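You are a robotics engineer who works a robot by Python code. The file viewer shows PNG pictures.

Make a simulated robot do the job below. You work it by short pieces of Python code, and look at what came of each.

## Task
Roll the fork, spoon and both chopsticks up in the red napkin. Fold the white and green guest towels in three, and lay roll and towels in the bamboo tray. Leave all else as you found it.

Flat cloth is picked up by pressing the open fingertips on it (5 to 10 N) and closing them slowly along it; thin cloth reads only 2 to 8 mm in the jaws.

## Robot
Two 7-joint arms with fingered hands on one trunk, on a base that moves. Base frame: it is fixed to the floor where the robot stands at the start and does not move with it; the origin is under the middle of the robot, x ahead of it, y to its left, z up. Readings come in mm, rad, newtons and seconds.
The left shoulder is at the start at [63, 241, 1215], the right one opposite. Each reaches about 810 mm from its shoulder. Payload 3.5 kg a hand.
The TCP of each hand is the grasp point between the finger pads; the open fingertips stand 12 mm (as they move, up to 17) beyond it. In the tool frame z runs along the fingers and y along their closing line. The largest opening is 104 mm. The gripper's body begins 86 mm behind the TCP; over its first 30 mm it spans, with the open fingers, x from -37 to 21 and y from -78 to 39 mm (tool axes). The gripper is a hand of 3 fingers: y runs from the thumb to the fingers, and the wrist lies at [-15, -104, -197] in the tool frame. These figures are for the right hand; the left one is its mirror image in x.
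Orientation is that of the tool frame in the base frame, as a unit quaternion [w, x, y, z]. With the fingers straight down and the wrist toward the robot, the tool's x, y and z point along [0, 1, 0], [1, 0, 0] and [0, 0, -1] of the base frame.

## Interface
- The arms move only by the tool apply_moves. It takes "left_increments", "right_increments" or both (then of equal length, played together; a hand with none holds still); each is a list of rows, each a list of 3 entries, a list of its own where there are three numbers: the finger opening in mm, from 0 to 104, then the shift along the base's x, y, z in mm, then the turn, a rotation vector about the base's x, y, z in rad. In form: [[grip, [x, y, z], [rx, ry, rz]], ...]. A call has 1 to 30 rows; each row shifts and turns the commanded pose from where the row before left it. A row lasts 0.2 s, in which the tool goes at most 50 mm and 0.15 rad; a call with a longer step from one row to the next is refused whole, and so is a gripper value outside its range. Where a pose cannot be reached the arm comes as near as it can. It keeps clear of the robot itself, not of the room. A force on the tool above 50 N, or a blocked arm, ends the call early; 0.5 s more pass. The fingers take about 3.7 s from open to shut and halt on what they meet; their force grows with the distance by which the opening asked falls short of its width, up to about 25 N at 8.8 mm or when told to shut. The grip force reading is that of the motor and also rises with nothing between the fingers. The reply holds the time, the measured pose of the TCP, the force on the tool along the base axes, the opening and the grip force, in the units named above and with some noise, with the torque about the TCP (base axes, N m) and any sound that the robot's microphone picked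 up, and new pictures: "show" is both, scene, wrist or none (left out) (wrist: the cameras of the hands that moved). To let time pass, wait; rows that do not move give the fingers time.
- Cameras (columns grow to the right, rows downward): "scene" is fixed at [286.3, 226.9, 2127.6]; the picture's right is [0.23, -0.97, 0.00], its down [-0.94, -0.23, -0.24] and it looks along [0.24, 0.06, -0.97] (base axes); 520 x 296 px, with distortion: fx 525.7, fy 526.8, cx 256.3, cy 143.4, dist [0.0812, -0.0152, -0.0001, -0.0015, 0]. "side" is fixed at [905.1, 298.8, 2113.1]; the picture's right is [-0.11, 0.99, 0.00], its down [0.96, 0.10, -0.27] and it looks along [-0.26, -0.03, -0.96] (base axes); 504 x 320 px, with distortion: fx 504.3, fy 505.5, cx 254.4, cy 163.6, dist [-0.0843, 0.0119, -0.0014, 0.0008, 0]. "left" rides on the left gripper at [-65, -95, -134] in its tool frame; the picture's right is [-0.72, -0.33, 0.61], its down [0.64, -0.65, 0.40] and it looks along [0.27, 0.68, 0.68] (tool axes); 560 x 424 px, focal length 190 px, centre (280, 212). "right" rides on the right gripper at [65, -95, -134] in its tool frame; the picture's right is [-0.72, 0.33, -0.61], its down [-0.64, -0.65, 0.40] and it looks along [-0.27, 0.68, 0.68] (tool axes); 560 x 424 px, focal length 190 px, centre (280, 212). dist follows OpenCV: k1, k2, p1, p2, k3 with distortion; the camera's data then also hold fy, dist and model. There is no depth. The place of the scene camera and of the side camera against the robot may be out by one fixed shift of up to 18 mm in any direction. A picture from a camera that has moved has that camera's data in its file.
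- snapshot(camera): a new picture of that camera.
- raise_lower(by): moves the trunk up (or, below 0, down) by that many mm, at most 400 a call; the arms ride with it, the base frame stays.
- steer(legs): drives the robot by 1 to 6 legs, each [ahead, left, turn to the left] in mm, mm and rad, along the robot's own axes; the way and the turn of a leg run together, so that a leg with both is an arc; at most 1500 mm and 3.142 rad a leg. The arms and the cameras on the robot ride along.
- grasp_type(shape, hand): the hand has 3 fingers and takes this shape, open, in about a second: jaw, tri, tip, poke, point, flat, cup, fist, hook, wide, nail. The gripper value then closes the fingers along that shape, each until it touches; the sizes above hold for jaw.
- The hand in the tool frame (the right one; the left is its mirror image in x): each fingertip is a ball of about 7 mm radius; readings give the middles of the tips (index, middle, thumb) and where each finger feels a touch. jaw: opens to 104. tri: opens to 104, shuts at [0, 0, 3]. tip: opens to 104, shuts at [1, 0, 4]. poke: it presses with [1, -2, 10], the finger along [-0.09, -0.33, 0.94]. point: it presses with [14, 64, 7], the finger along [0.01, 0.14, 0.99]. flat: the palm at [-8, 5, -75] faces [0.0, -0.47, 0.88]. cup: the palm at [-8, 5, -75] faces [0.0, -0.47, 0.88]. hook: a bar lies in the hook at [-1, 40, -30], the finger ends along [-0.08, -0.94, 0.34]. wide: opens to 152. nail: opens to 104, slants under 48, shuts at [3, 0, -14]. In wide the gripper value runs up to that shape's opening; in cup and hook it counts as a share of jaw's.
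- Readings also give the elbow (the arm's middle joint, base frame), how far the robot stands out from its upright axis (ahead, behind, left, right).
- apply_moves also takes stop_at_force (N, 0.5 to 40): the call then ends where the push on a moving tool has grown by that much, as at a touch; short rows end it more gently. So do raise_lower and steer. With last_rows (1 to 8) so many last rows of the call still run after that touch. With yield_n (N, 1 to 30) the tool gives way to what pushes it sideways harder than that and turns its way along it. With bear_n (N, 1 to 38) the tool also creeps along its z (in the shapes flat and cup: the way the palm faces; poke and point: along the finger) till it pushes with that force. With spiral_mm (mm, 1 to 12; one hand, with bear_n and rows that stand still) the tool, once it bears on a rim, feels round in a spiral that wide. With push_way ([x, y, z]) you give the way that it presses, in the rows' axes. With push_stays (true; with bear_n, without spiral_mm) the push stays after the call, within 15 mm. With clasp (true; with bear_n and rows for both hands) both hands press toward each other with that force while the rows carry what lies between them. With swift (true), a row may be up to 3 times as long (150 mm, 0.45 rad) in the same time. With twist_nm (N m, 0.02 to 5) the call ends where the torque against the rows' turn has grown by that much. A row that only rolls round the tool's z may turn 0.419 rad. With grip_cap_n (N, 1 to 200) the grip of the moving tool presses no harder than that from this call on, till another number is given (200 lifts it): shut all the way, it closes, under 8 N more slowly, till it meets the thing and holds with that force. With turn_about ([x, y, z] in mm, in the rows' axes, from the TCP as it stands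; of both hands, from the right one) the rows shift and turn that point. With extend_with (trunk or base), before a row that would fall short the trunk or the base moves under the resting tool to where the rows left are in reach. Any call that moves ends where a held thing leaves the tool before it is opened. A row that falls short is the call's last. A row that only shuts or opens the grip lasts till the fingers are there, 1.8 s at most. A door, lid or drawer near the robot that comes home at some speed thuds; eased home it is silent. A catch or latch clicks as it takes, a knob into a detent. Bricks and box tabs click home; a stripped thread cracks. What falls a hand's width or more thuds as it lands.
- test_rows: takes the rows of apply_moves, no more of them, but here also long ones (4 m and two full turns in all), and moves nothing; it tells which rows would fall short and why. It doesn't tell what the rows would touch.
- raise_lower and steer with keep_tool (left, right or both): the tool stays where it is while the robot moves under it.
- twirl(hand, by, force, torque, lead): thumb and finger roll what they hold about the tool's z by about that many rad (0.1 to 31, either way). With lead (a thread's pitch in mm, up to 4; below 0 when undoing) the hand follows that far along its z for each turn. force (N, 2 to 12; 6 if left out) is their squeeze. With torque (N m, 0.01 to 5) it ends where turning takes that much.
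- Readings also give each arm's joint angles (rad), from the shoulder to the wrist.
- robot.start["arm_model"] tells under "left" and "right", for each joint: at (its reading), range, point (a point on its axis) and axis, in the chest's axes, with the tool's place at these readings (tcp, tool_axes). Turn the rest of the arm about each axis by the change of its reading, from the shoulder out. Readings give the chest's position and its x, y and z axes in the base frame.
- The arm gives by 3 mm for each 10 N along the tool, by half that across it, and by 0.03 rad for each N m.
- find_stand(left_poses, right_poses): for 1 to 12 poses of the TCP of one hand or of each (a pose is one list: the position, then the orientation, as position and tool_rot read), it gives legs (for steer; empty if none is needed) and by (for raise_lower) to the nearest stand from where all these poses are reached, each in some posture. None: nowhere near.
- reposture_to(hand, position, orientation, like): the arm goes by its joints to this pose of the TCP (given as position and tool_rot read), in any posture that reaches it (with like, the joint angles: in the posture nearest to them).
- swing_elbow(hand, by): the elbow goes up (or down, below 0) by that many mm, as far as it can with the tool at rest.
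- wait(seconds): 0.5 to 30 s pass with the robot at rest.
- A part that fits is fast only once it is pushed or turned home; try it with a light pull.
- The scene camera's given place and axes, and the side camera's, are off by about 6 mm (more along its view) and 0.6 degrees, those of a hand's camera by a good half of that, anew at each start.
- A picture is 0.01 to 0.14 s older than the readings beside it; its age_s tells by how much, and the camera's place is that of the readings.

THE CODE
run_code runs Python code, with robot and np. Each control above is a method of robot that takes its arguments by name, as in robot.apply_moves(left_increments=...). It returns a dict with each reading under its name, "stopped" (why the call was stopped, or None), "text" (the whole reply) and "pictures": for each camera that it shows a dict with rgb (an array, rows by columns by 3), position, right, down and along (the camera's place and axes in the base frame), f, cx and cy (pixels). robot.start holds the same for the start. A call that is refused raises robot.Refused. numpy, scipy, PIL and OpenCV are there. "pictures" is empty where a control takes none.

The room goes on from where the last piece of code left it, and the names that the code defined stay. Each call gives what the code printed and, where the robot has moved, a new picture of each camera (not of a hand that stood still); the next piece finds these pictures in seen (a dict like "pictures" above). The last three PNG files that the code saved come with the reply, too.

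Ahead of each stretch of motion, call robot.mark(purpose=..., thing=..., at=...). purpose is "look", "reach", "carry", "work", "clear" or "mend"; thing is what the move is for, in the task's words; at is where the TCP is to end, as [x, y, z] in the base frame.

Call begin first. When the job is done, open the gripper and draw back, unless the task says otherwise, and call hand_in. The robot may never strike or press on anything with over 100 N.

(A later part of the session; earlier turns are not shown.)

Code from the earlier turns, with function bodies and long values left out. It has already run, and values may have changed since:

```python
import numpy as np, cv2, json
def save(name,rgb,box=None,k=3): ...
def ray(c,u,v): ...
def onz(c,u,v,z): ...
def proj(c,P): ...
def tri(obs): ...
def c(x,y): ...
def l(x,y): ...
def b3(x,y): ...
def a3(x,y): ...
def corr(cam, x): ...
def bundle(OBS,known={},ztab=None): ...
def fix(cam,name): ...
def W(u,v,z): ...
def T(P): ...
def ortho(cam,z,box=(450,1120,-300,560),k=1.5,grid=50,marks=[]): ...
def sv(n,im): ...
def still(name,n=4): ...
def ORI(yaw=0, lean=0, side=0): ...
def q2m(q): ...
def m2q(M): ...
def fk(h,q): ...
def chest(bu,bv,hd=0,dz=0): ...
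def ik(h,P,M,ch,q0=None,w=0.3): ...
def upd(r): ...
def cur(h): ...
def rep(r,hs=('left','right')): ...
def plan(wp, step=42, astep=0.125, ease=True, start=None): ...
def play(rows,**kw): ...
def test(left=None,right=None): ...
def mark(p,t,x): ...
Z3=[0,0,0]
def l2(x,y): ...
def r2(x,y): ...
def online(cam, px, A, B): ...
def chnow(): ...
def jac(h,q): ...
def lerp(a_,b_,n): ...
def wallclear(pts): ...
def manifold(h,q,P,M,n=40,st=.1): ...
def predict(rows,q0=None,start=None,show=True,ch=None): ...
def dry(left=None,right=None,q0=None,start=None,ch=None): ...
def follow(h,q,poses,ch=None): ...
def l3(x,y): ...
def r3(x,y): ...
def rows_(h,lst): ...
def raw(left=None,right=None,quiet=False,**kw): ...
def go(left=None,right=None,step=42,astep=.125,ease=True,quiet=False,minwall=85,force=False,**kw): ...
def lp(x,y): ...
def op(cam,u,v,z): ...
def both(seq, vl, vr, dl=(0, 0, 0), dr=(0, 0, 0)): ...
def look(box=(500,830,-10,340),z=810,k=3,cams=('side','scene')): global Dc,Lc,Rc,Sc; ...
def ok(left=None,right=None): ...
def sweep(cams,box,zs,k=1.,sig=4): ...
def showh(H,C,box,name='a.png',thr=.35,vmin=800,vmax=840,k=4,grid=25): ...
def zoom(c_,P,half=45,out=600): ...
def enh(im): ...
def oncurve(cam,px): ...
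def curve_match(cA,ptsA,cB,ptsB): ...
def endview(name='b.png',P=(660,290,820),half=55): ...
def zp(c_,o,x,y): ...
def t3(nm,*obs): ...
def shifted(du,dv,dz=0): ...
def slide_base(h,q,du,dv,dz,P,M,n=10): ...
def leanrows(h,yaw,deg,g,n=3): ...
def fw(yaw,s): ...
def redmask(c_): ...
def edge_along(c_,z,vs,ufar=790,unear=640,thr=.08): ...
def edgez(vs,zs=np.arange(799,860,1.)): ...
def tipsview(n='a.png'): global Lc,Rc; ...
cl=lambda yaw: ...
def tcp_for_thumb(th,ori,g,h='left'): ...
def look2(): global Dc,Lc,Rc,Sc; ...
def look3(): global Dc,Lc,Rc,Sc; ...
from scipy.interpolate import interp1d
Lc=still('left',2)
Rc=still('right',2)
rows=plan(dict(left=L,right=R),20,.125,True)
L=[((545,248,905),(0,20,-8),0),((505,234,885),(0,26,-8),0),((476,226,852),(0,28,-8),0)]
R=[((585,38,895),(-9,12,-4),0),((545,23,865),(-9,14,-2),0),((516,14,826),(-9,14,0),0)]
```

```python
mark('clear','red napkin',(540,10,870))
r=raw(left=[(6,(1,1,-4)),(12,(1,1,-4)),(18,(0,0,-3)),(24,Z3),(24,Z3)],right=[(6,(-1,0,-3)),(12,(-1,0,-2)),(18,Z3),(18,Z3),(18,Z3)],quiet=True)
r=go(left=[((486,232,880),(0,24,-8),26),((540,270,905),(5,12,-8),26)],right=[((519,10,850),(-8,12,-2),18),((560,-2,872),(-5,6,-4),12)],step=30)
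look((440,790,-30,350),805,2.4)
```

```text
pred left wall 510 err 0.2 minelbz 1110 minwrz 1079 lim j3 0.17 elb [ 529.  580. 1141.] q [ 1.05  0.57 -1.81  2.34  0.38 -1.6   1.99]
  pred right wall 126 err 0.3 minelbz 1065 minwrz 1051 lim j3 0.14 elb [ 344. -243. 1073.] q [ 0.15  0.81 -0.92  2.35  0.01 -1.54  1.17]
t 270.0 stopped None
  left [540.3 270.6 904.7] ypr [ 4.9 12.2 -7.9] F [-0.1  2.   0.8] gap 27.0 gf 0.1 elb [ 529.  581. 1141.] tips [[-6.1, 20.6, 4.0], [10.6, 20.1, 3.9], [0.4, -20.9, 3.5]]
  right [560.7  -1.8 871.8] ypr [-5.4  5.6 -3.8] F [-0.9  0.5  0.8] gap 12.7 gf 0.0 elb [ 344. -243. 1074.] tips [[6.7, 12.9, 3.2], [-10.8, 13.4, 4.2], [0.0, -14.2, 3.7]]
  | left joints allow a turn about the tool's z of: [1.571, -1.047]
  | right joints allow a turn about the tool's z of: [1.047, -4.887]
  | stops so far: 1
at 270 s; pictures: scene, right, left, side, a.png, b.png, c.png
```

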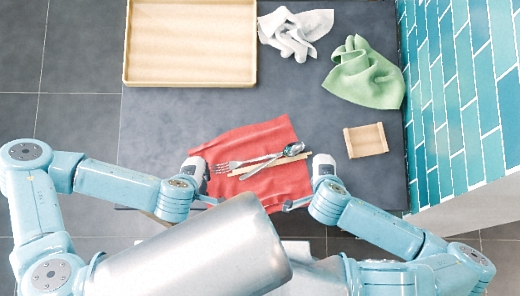

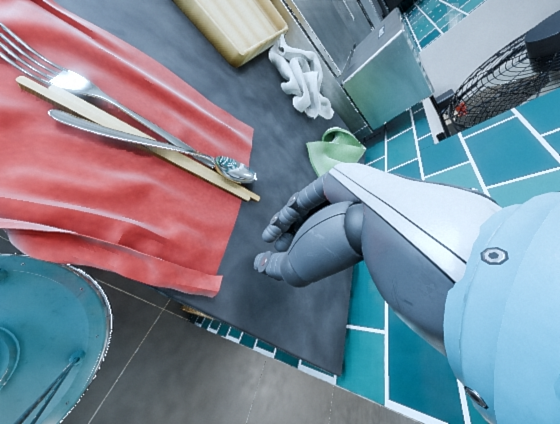

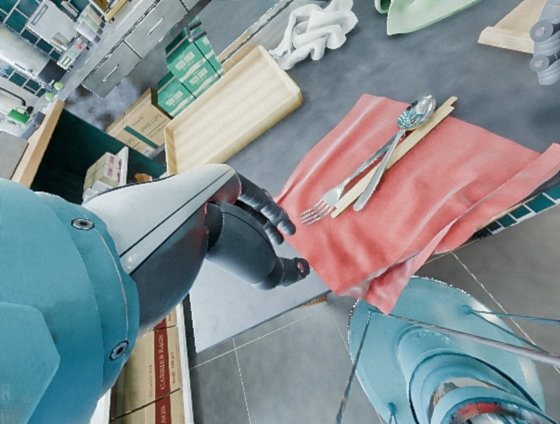

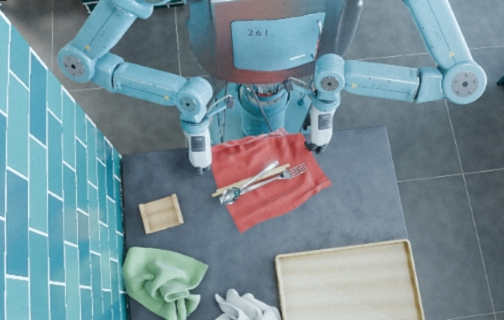

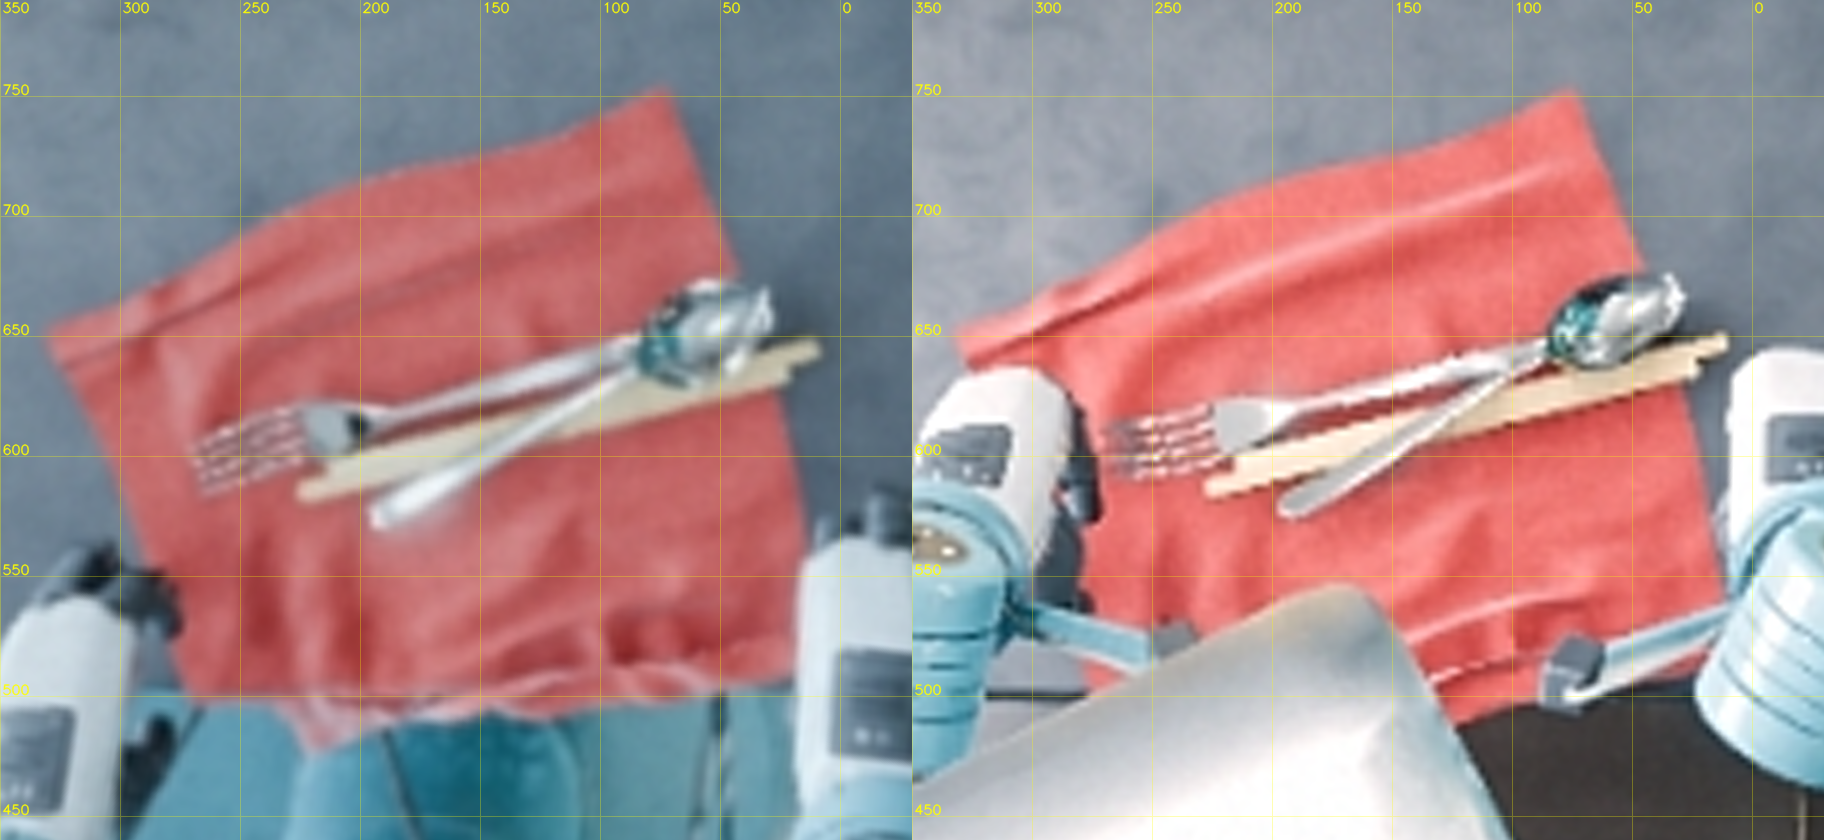

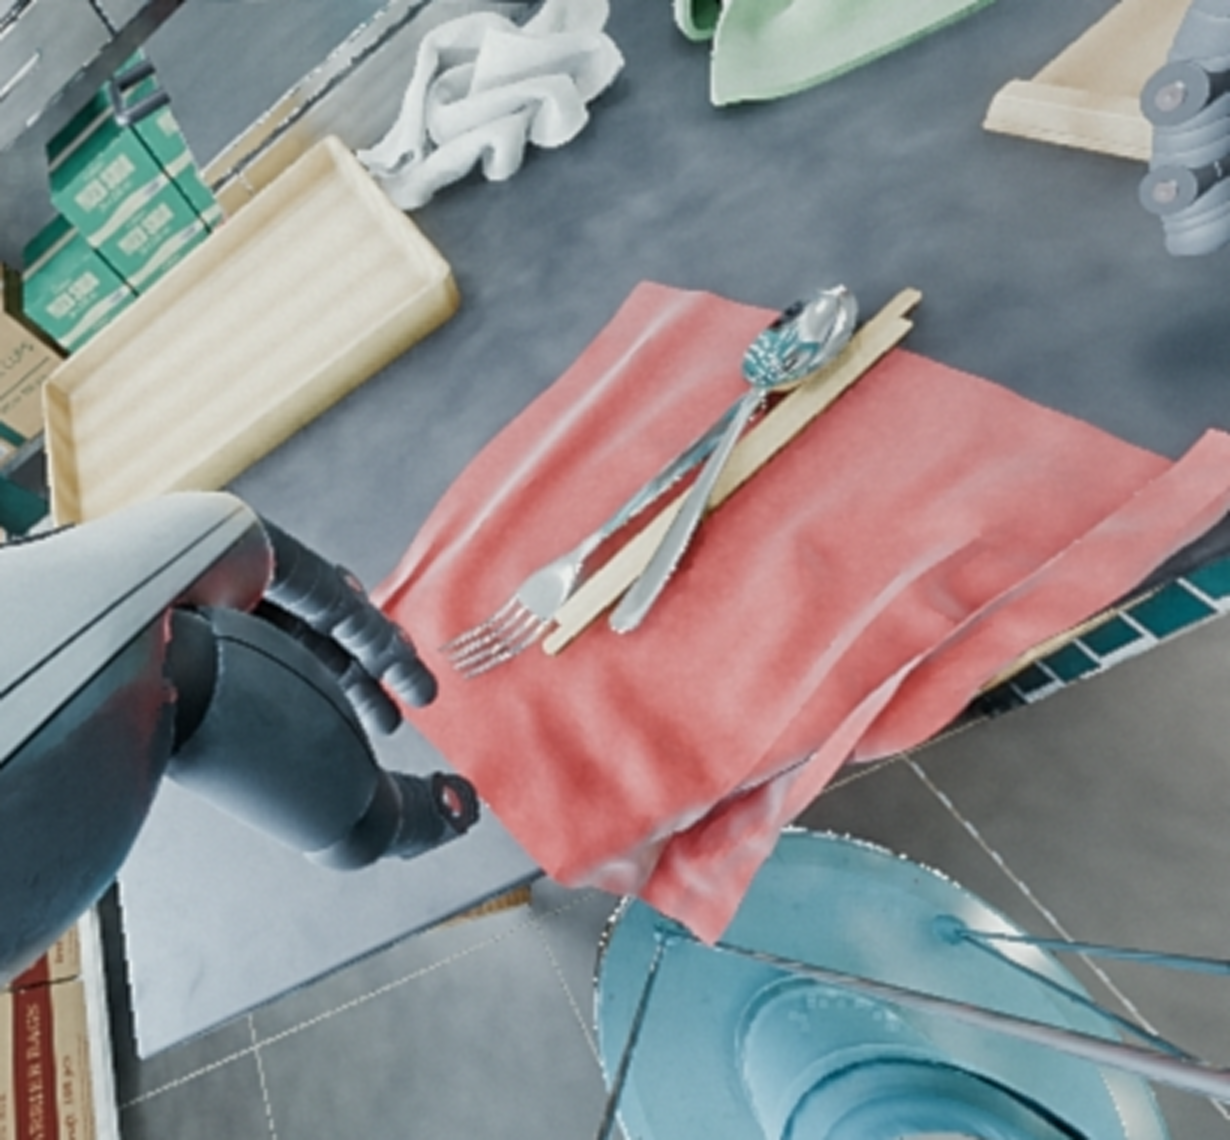

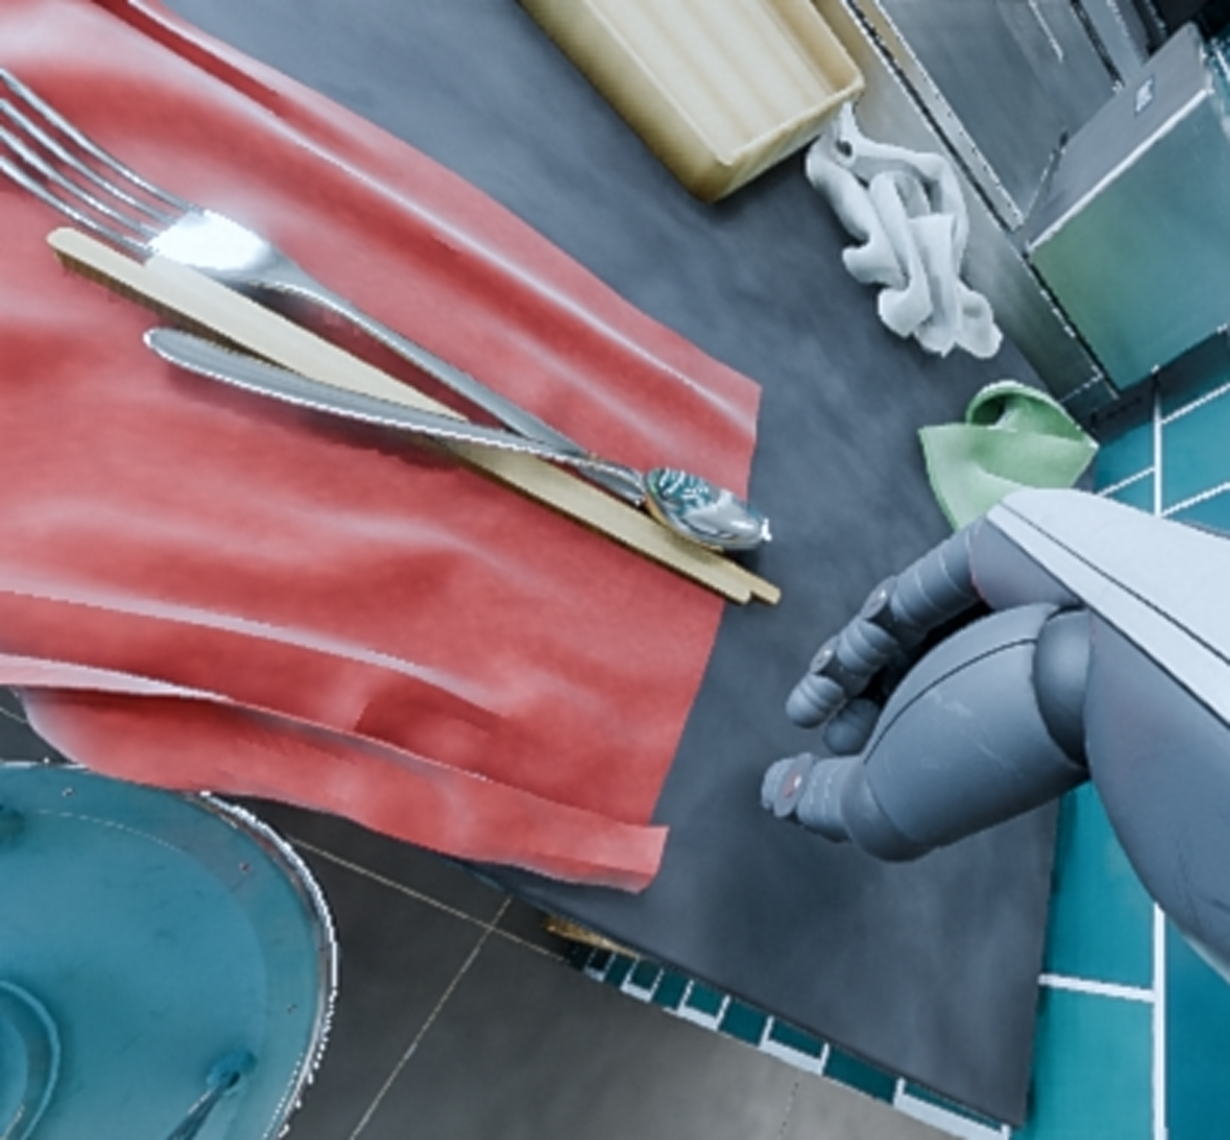

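```python
def bL(x,y): return (Lc,150+(x+.5)/3-.5,(y+.5)/3-.5)
def cR(x,y): return (Rc,(x+.5)/3-.5,(y+.5)/3-.5)
Ar=t3('A right',bL(908,322),cR(745,592));Br=t3('B right',bL(915,293),cR(773,592));Sp=t3('spoon tip',bL(843,288),cR(768,530))
Al=t3('A left',bL(548,645),cR(55,238));Sh=t3('spoon handle',bL(618,628),cR(148,340))
t3('far right corner',bL(642,282),cR(760,386));t3('near right corner',bL(1215,430),cR(667,828))
t3('edge at A',bL(900,349),cR(722,602))
t3('neck',bL(758,392),cR(640,478))
iL2,oL2=zoom(Lc,(600,225,808),40,900);iR2,oR2=zoom(Rc,(600,215,808),50,900)
sv('a.png',np.hstack([enh(iL2),enh(iR2)]))
```

```text
A right [632.2  24.9 812.6] [0.7, 0.7]
B right [642.4  13.9 812.6] [0.4, 0.4]
spoon tip [661.   32.6 819.6] [1.2, 1.2]
A left [584.6 223.3 809.6] [1.1, 1.1]
spoon handle [574.6 193.8 812.3] [0.7, 0.7]
far right corner [753.   73.2 801.2] [0.6, 0.6]
near right corner [533.1   7.2 817.7] [0.3, 0.3]
edge at A [627.7  28.7 803. ] [0.3, 0.3]
neck [640.4  85.5 815.5] [0.8, 0.8]
at 270 s; pictures: a.png
```

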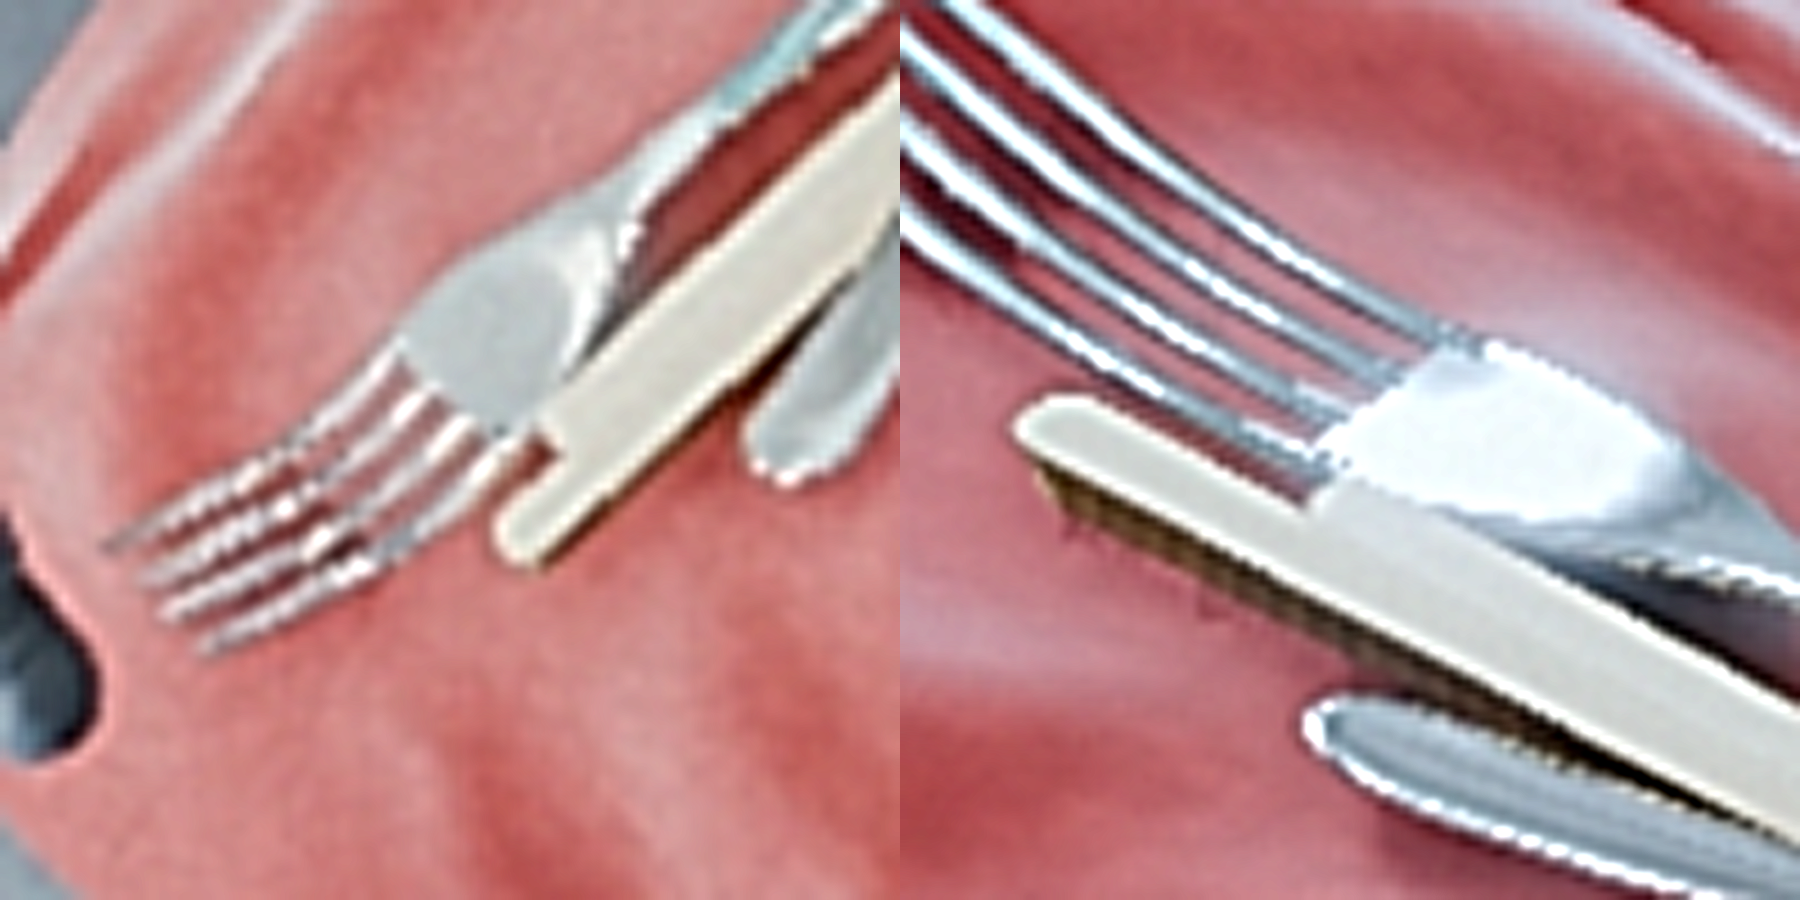

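```python
e_=np.array([-0.233,0.972,0]);seam=np.array([636.1,25.8,813.5])
for oR_ in [(0,0,-4),(0,0,-10),(-4,-5,-10)]:
    p1=tcp_for_thumb(seam-27*e_,oR_,12.4);p2=tcp_for_thumb(seam+31*e_,oR_,12.4)
    rows=plan(dict(right=[(p1+np.array([-8,0,28]),oR_,12),(p1,oR_,12),(p2,oR_,12)]),30,.125,True);print(oR_,p1,p2);pr=predict(rows,show=True)
```

```text
(0, 0, -4) [656.59  -0.23 816.49] [643.08  56.14 816.49]
  pred right wall 97 err 0.0 minelbz 1037 minwrz 1014 lim j3 0.22 elb [ 384. -178. 1037.] q [ 0.3   0.55 -1.01  1.94 -0.11 -1.31  1.09]
(0, 0, -10) [656.59   0.08 816.45] [643.08  56.45 816.45]
  pred right wall 99 err 0.0 minelbz 1033 minwrz 1013 lim j3 0.22 elb [ 394. -163. 1033.] q [ 0.33  0.5  -1.06  1.91 -0.17 -1.42  1.06]
(-4, -5, -10) [656.28  -0.89 817.68] [642.77  55.48 817.68]
  pred right wall 110 err 0.0 minelbz 1027 minwrz 1005 lim j3 0.22 elb [ 383. -158. 1027.] q [ 0.29  0.48 -1.07  1.91 -0.31 -1.44  1.15]
at 270 s; pictures: none, as the robot has not moved
```

```python
oR_=(0,0,-4)
p1=tcp_for_thumb(seam-27*e_,oR_,12.4);p2=tcp_for_thumb(seam+31*e_,oR_,12.4)
mark('mend','spoon and chopsticks',p2)
r=go(right=[(p1+np.array([-14,-2,30]),oR_,12),(p1,oR_,12)],left=[((570,270,890),(8,6,-8),20),((585,268,875),(10,4,-8),16)],step=30,quiet=True)
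r=go(right=[((p1+p2)/2+np.array([0,0,0.3]),oR_,12)],stop_at_force=5,ease=False)
Lc=still('left',2);Rc=still('right',2)
sv('a.png',np.hstack([enh(zoom(Lc,(620,150,810),120,900)[0]),enh(zoom(Rc,(635,70,812),90,900)[0])]))
```

```text
pred right wall 113 err 0.0 minelbz 1047 minwrz 1015 lim j3 0.56 elb [ 380. -197. 1047.] q [ 0.28  0.62 -0.96  1.95 -0.06 -1.26  1.07]
t 273.3 stopped None
  right [650.4  27.1 817.2] ypr [-0.3 -0.2 -4.3] F [-0.3 -0.5  1. ] gap 12.7 gf 0.0 elb [ 382. -197. 1049.] tips [[5.8, 12.5, 4.0], [-10.8, 13.4, 4.2], [0.0, -14.2, 3.7]]
  | right joints allow a turn about the tool's z of: [1.571, -4.189]
  | stops so far: 1
at 274 s; pictures: scene, right, left, side, a.png
```

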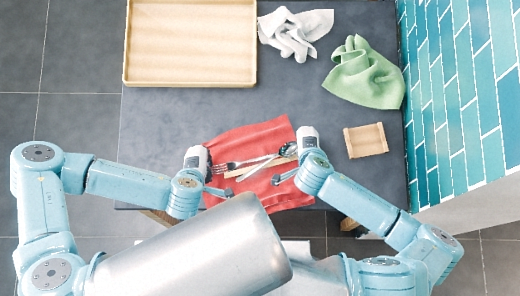

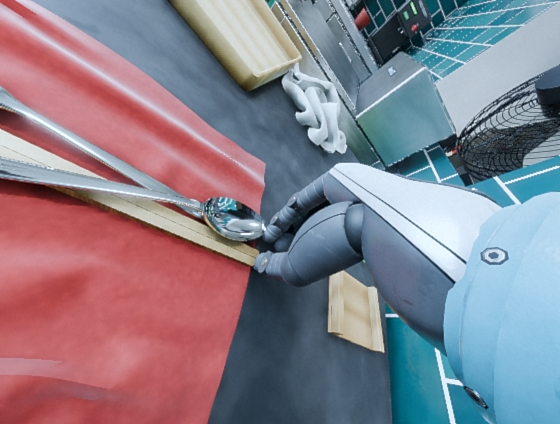

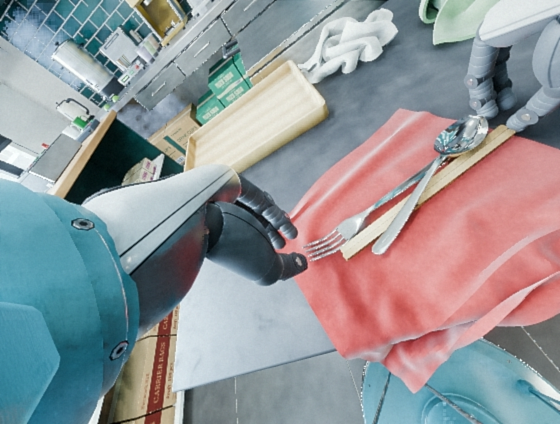

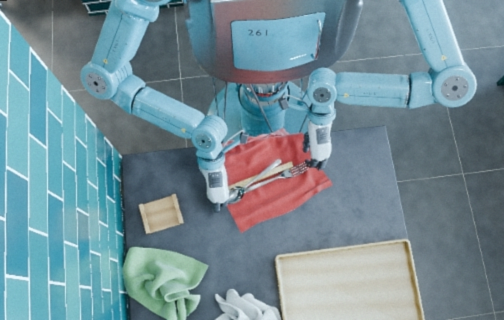

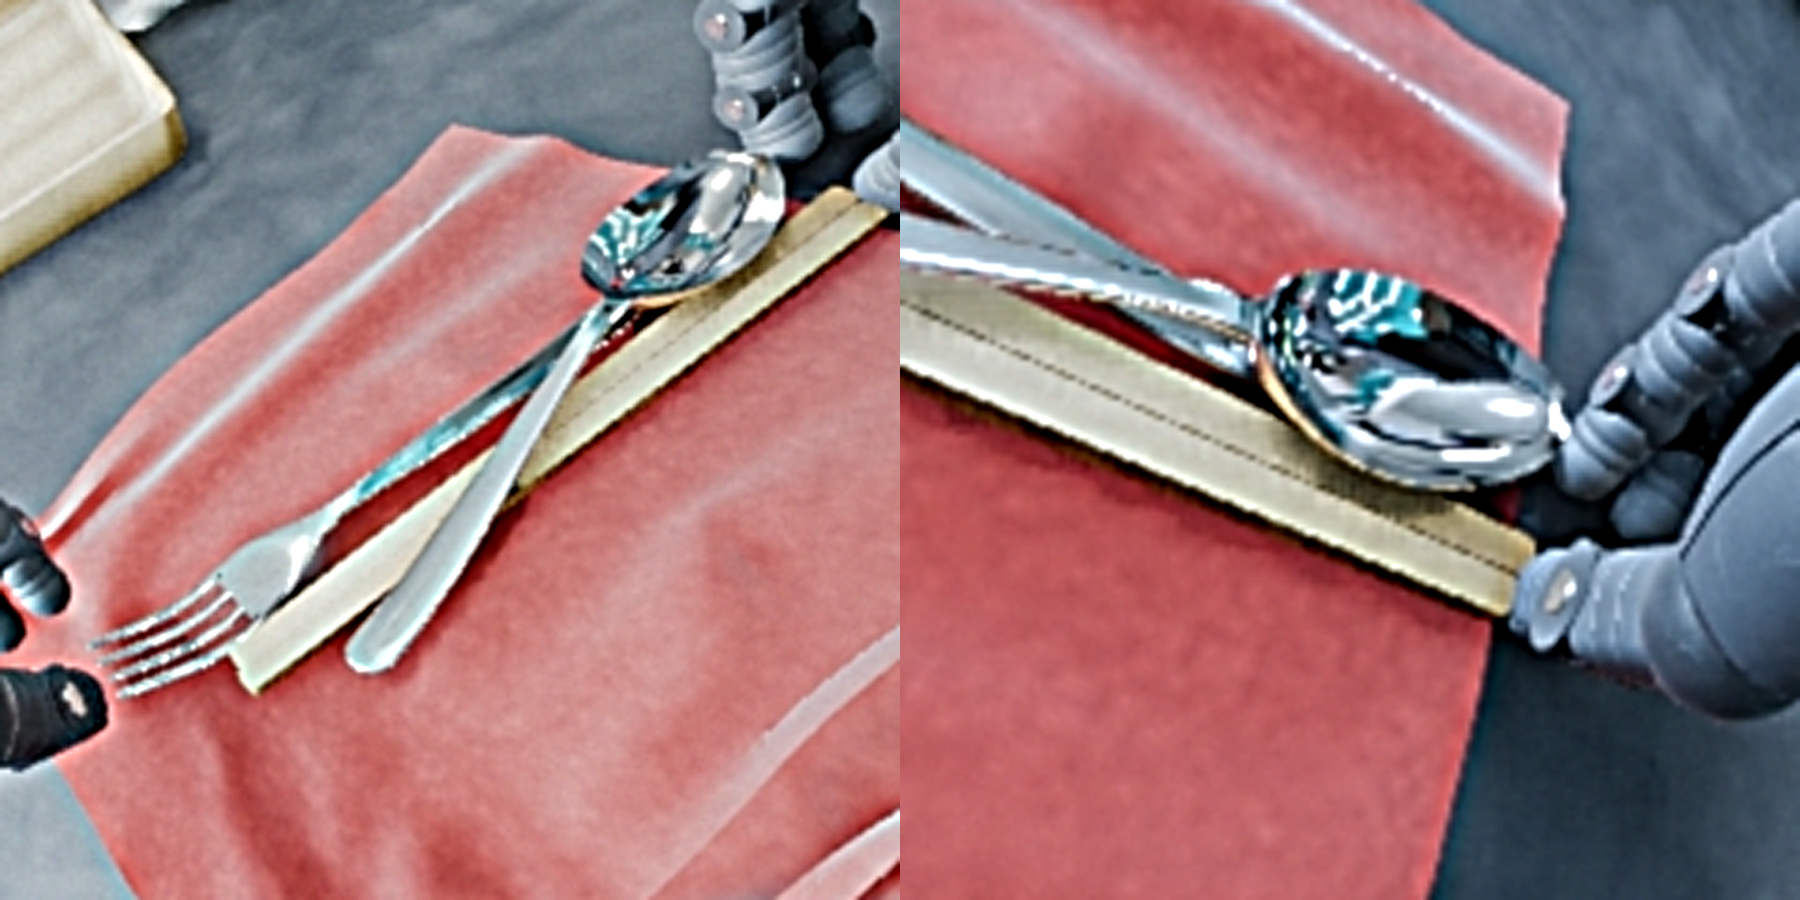

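```python
Dc=still('side',3);Sc=still('scene',3)
sv('a.png',enh(ortho(Lc,803,(500,780,-10,340),4,25)))
```

```text
at 274 s; pictures: a.png
```

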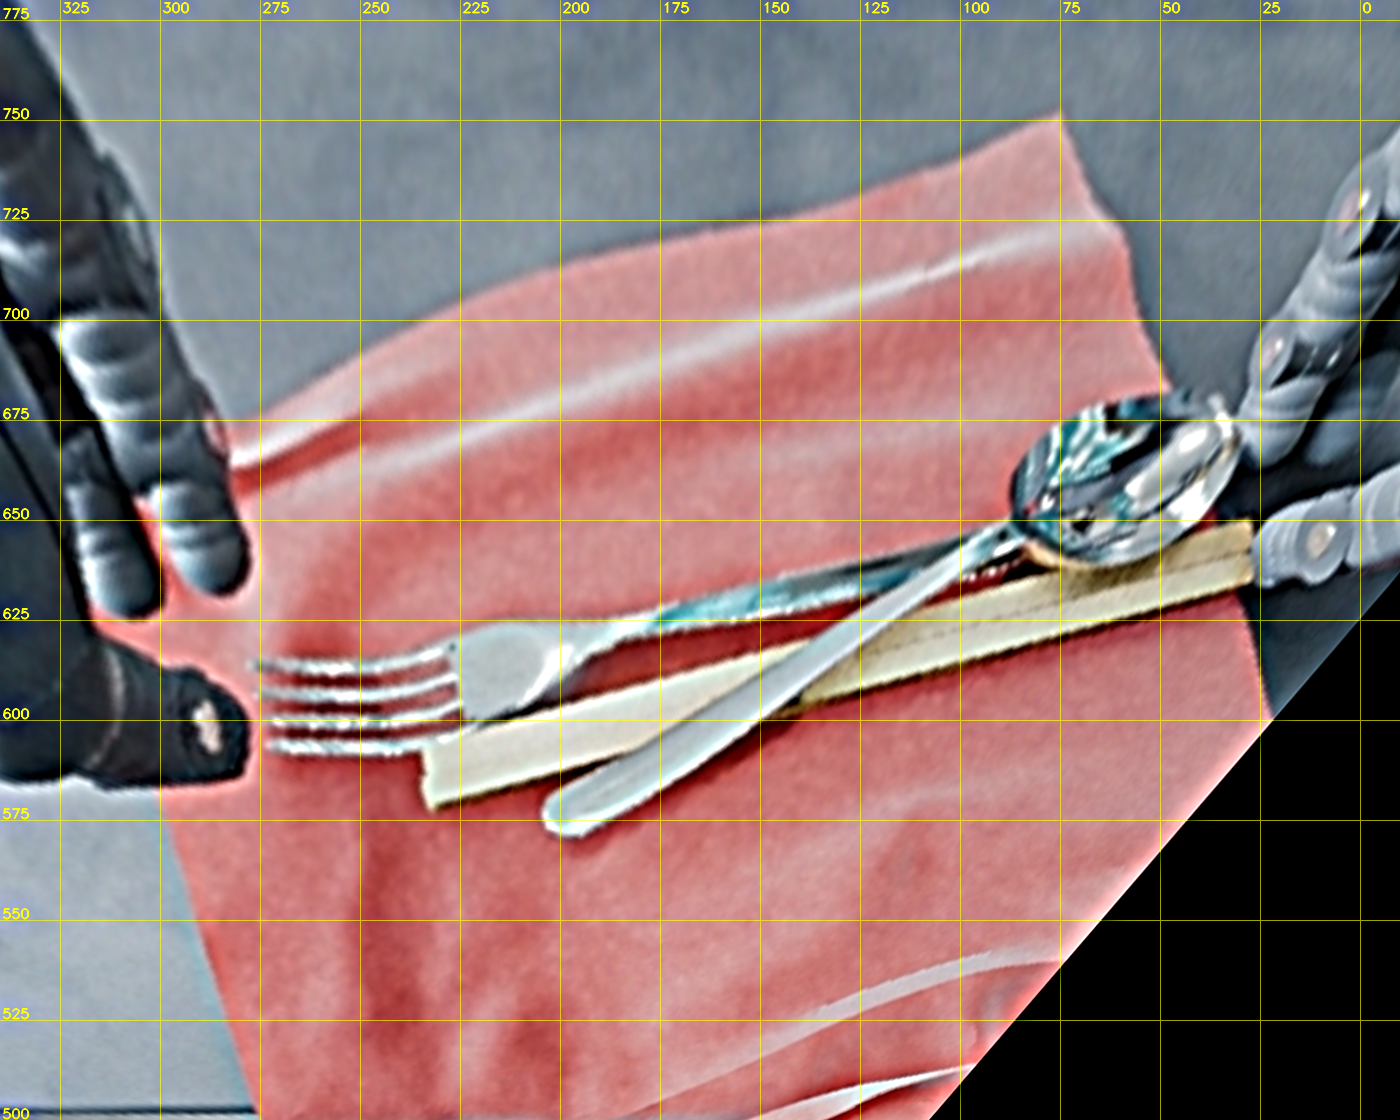

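```python
r=raw(right=[(12,tuple(5*e_))]*3,stop_at_force=5)
Lc=still('left',2);Rc=still('right',2)
sv('a.png',enh(ortho(Lc,803,(500,780,-10,340),4,25)))
sv('b.png',enh(zoom(Rc,(635,70,812),90,900)[0]))
```

```text
t 274.7 stopped None
  right [646.6  41.9 816.9] ypr [-0.3 -0.2 -4.3] F [-0.2 -0.3  1.1] gap 11.2 gf 0.0 elb [ 382. -187. 1042.] tips [[7.0, 13.7, 5.2], [-10.8, 13.4, 4.2], [0.0, -14.2, 3.7]]
  | right_touch: [-, -, [3.3, -15.1, 8.7]]
  | right joints allow a turn about the tool's z of: [1.571, -4.189]
  | stops so far: 1
at 275 s; pictures: scene, right, side, a.png, b.png
```

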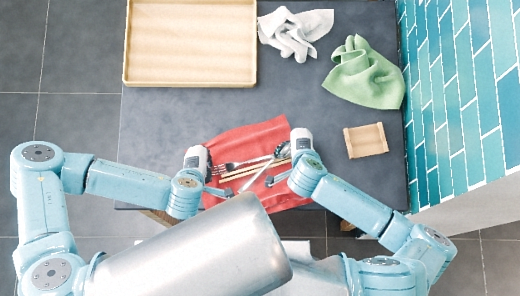

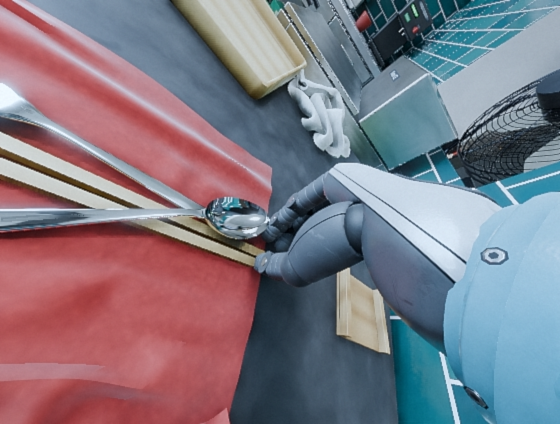

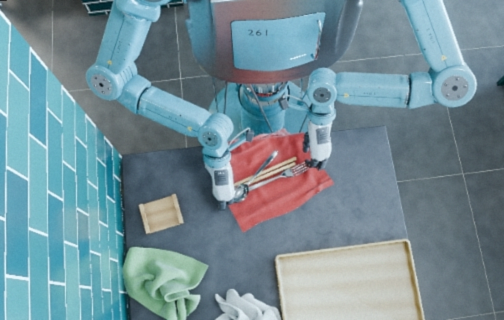

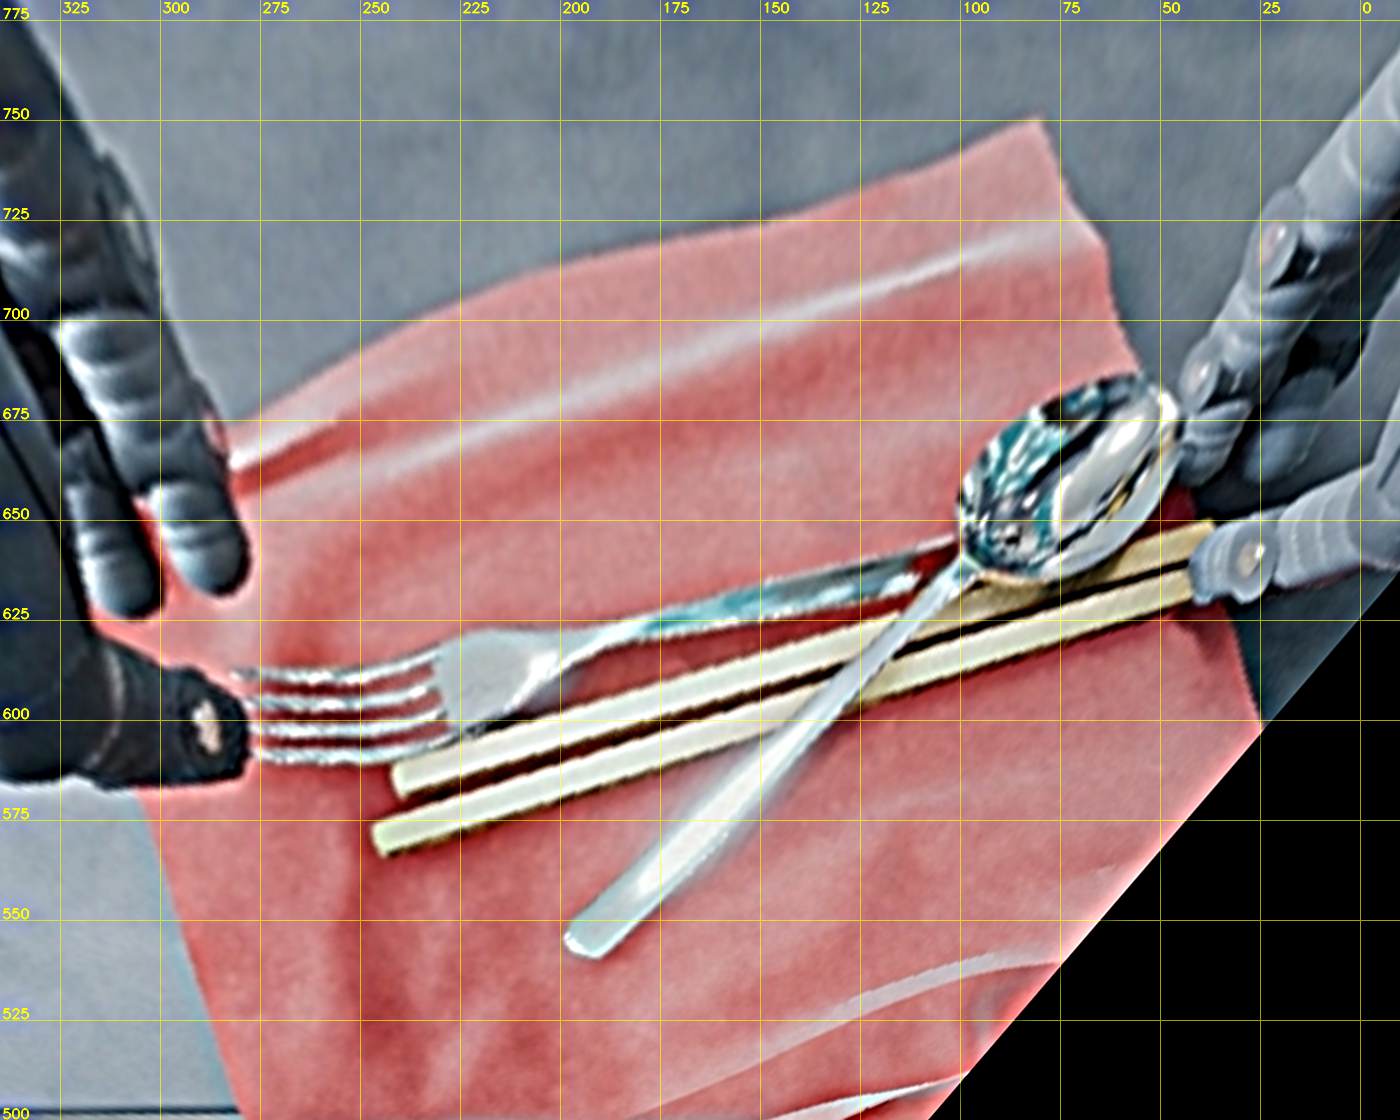

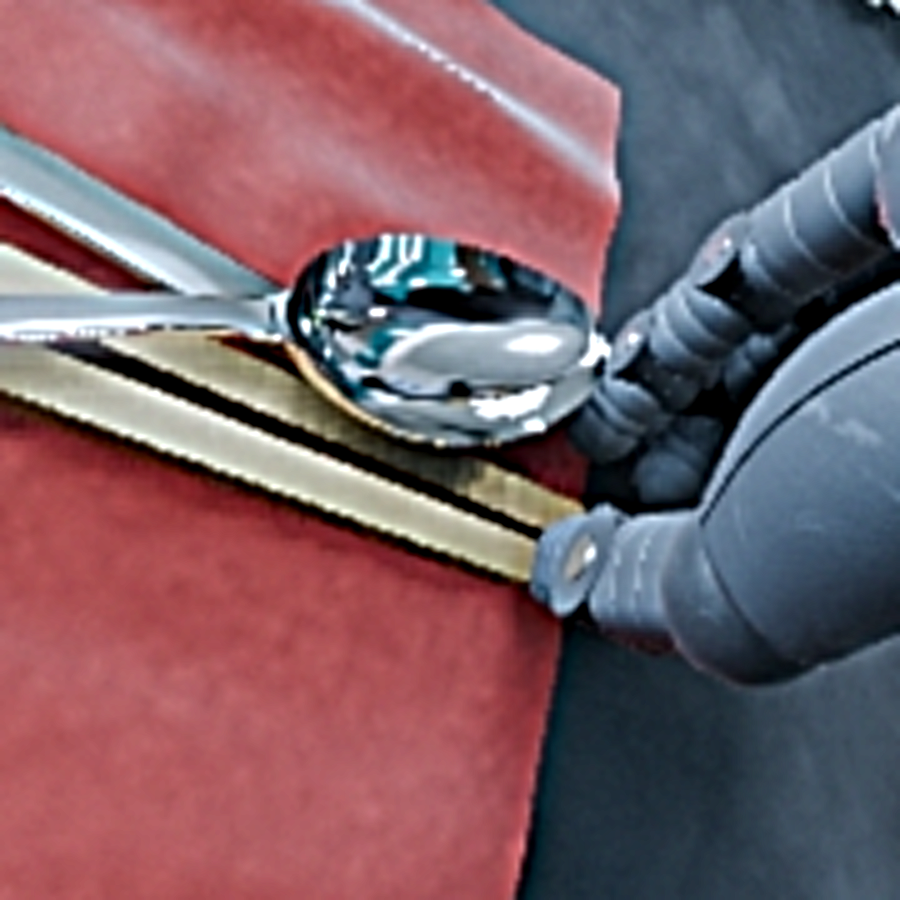

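```python
Lc=still('left',3);Rc=still('right',3);Dc=still('side',4);Sc=still('scene',4)
iL2,oL2=zoom(Lc,(590,160,810),65,900);iR2,oR2=zoom(Rc,(595,135,812),130,900)
sv('a.png',np.hstack([enh(iL2),enh(iR2)]))
sv('b.png',np.hstack([enh(ortho(c_,812,(500,720,20,300),3,25)) for c_ in (Dc,Lc)]))
print(T(Lc['position']),T(Rc['position']))
```

```text
[ 507.9   213.17 1025.66] [553.62 113.81 945.57]
at 275 s; pictures: a.png, b.png
```

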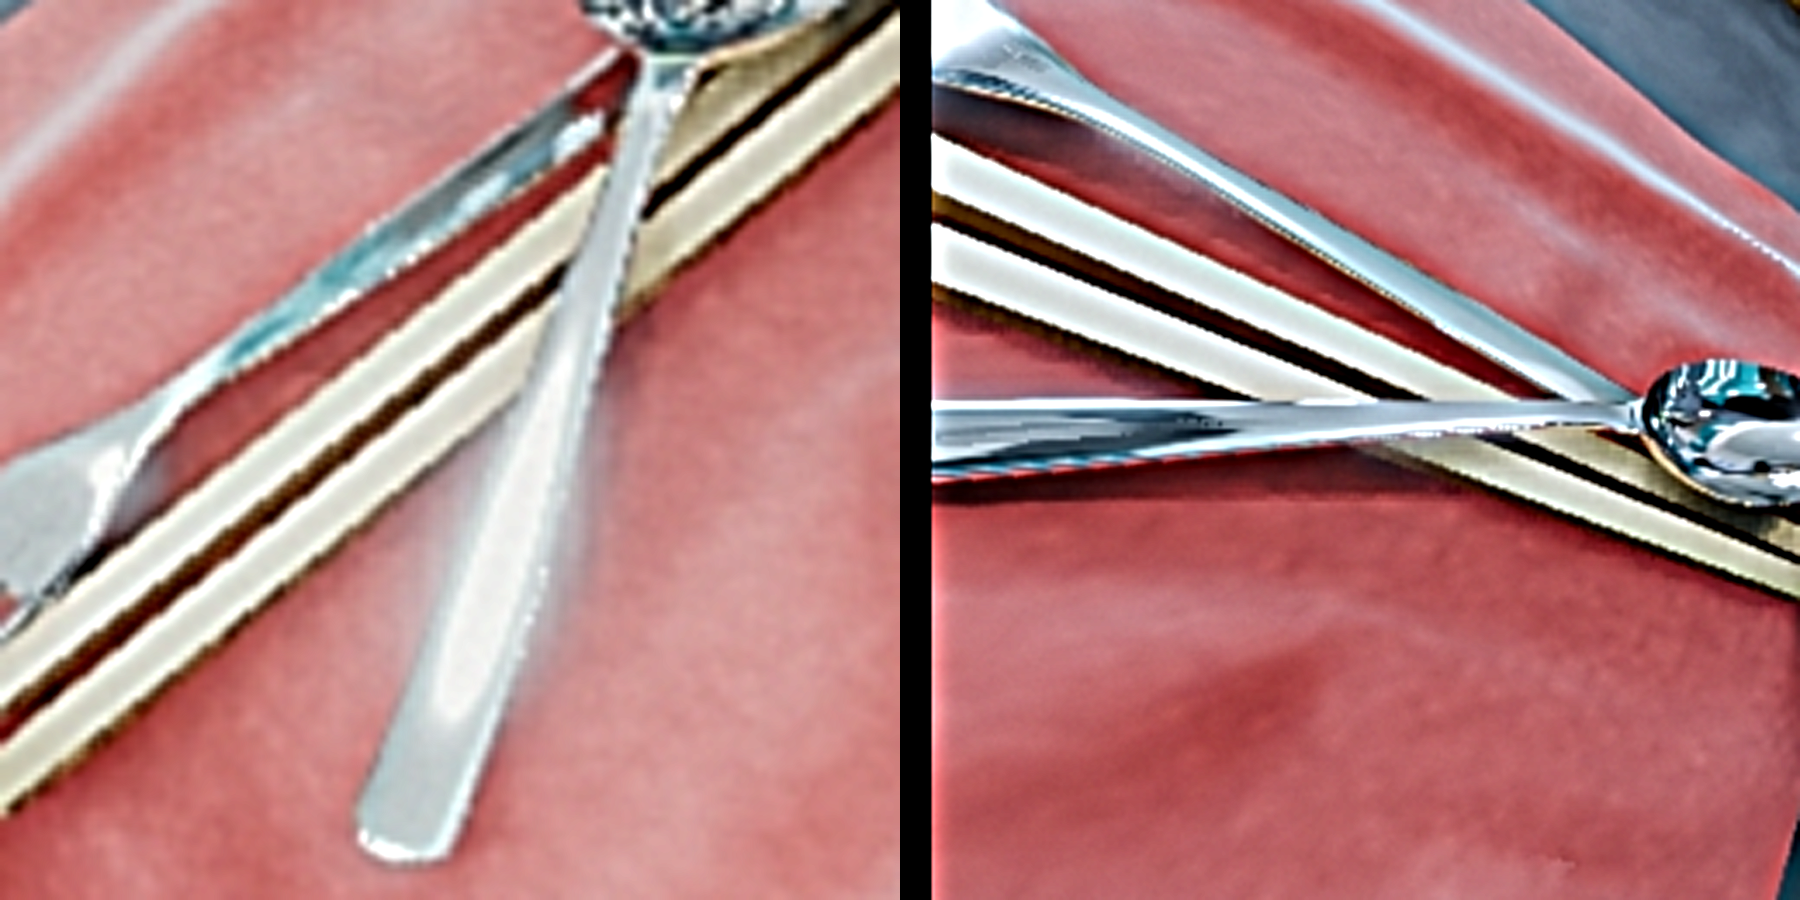

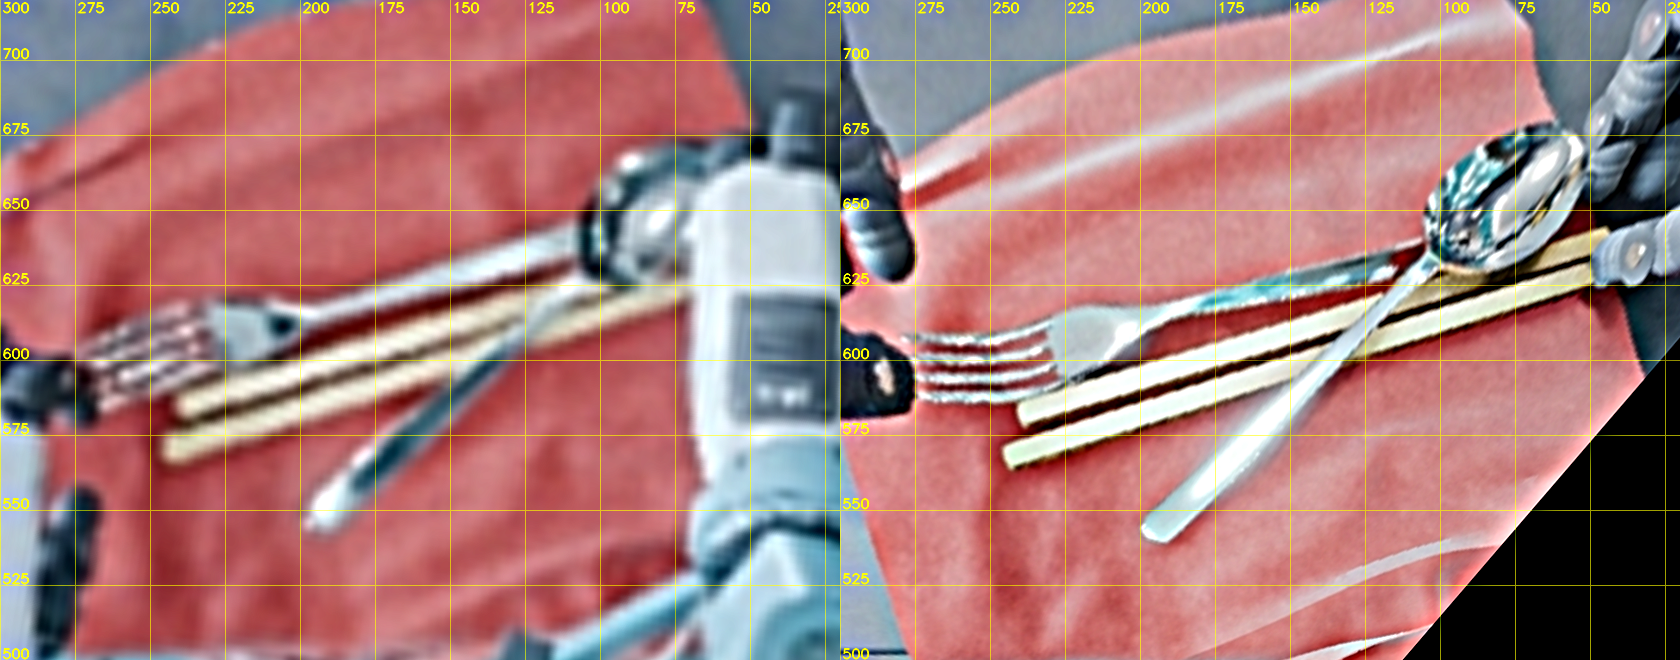

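```python
Lp=np.array([(668,70),(640,150),(605,260),(560,400),(510,550),(455,700),(403,850)],float)
f=interp1d(np.arange(len(Lp)),Lp,axis=0)
for rp in [(725,413),(600,417),(450,423),(300,428),(150,434),(40,438)]:
    best=None
    for s in np.linspace(0,len(Lp)-1,301):
        X,e=tri([zp(Lc,oL2,*f(s)),zp(Rc,oR2,*rp)])
        if best is None or e[0]<best[1][0]: best=(T(X).round(1),e,round(s,2))
    print(rp,best)
```

```text
(725, 413) (array([627.5, 107.7, 820.8]), [0.1, 0.1], np.float64(0.0))
(600, 417) (array([612.2, 123.1, 818.3]), [0.0, 0.0], np.float64(1.44))
(450, 423) (array([597.6, 137.8, 814.9]), [0.0, 0.0], np.float64(2.5))
(300, 428) (array([585.8, 149.7, 812.8]), [0.0, 0.0], np.float64(3.24))
(150, 434) (array([576.1, 159.5, 810.5]), [0.0, 0.0], np.float64(3.84))
(40, 438) (array([570. , 165.9, 808.4]), [0.0, 0.0], np.float64(4.24))
at 275 s; pictures: none, as the robot has not moved
```

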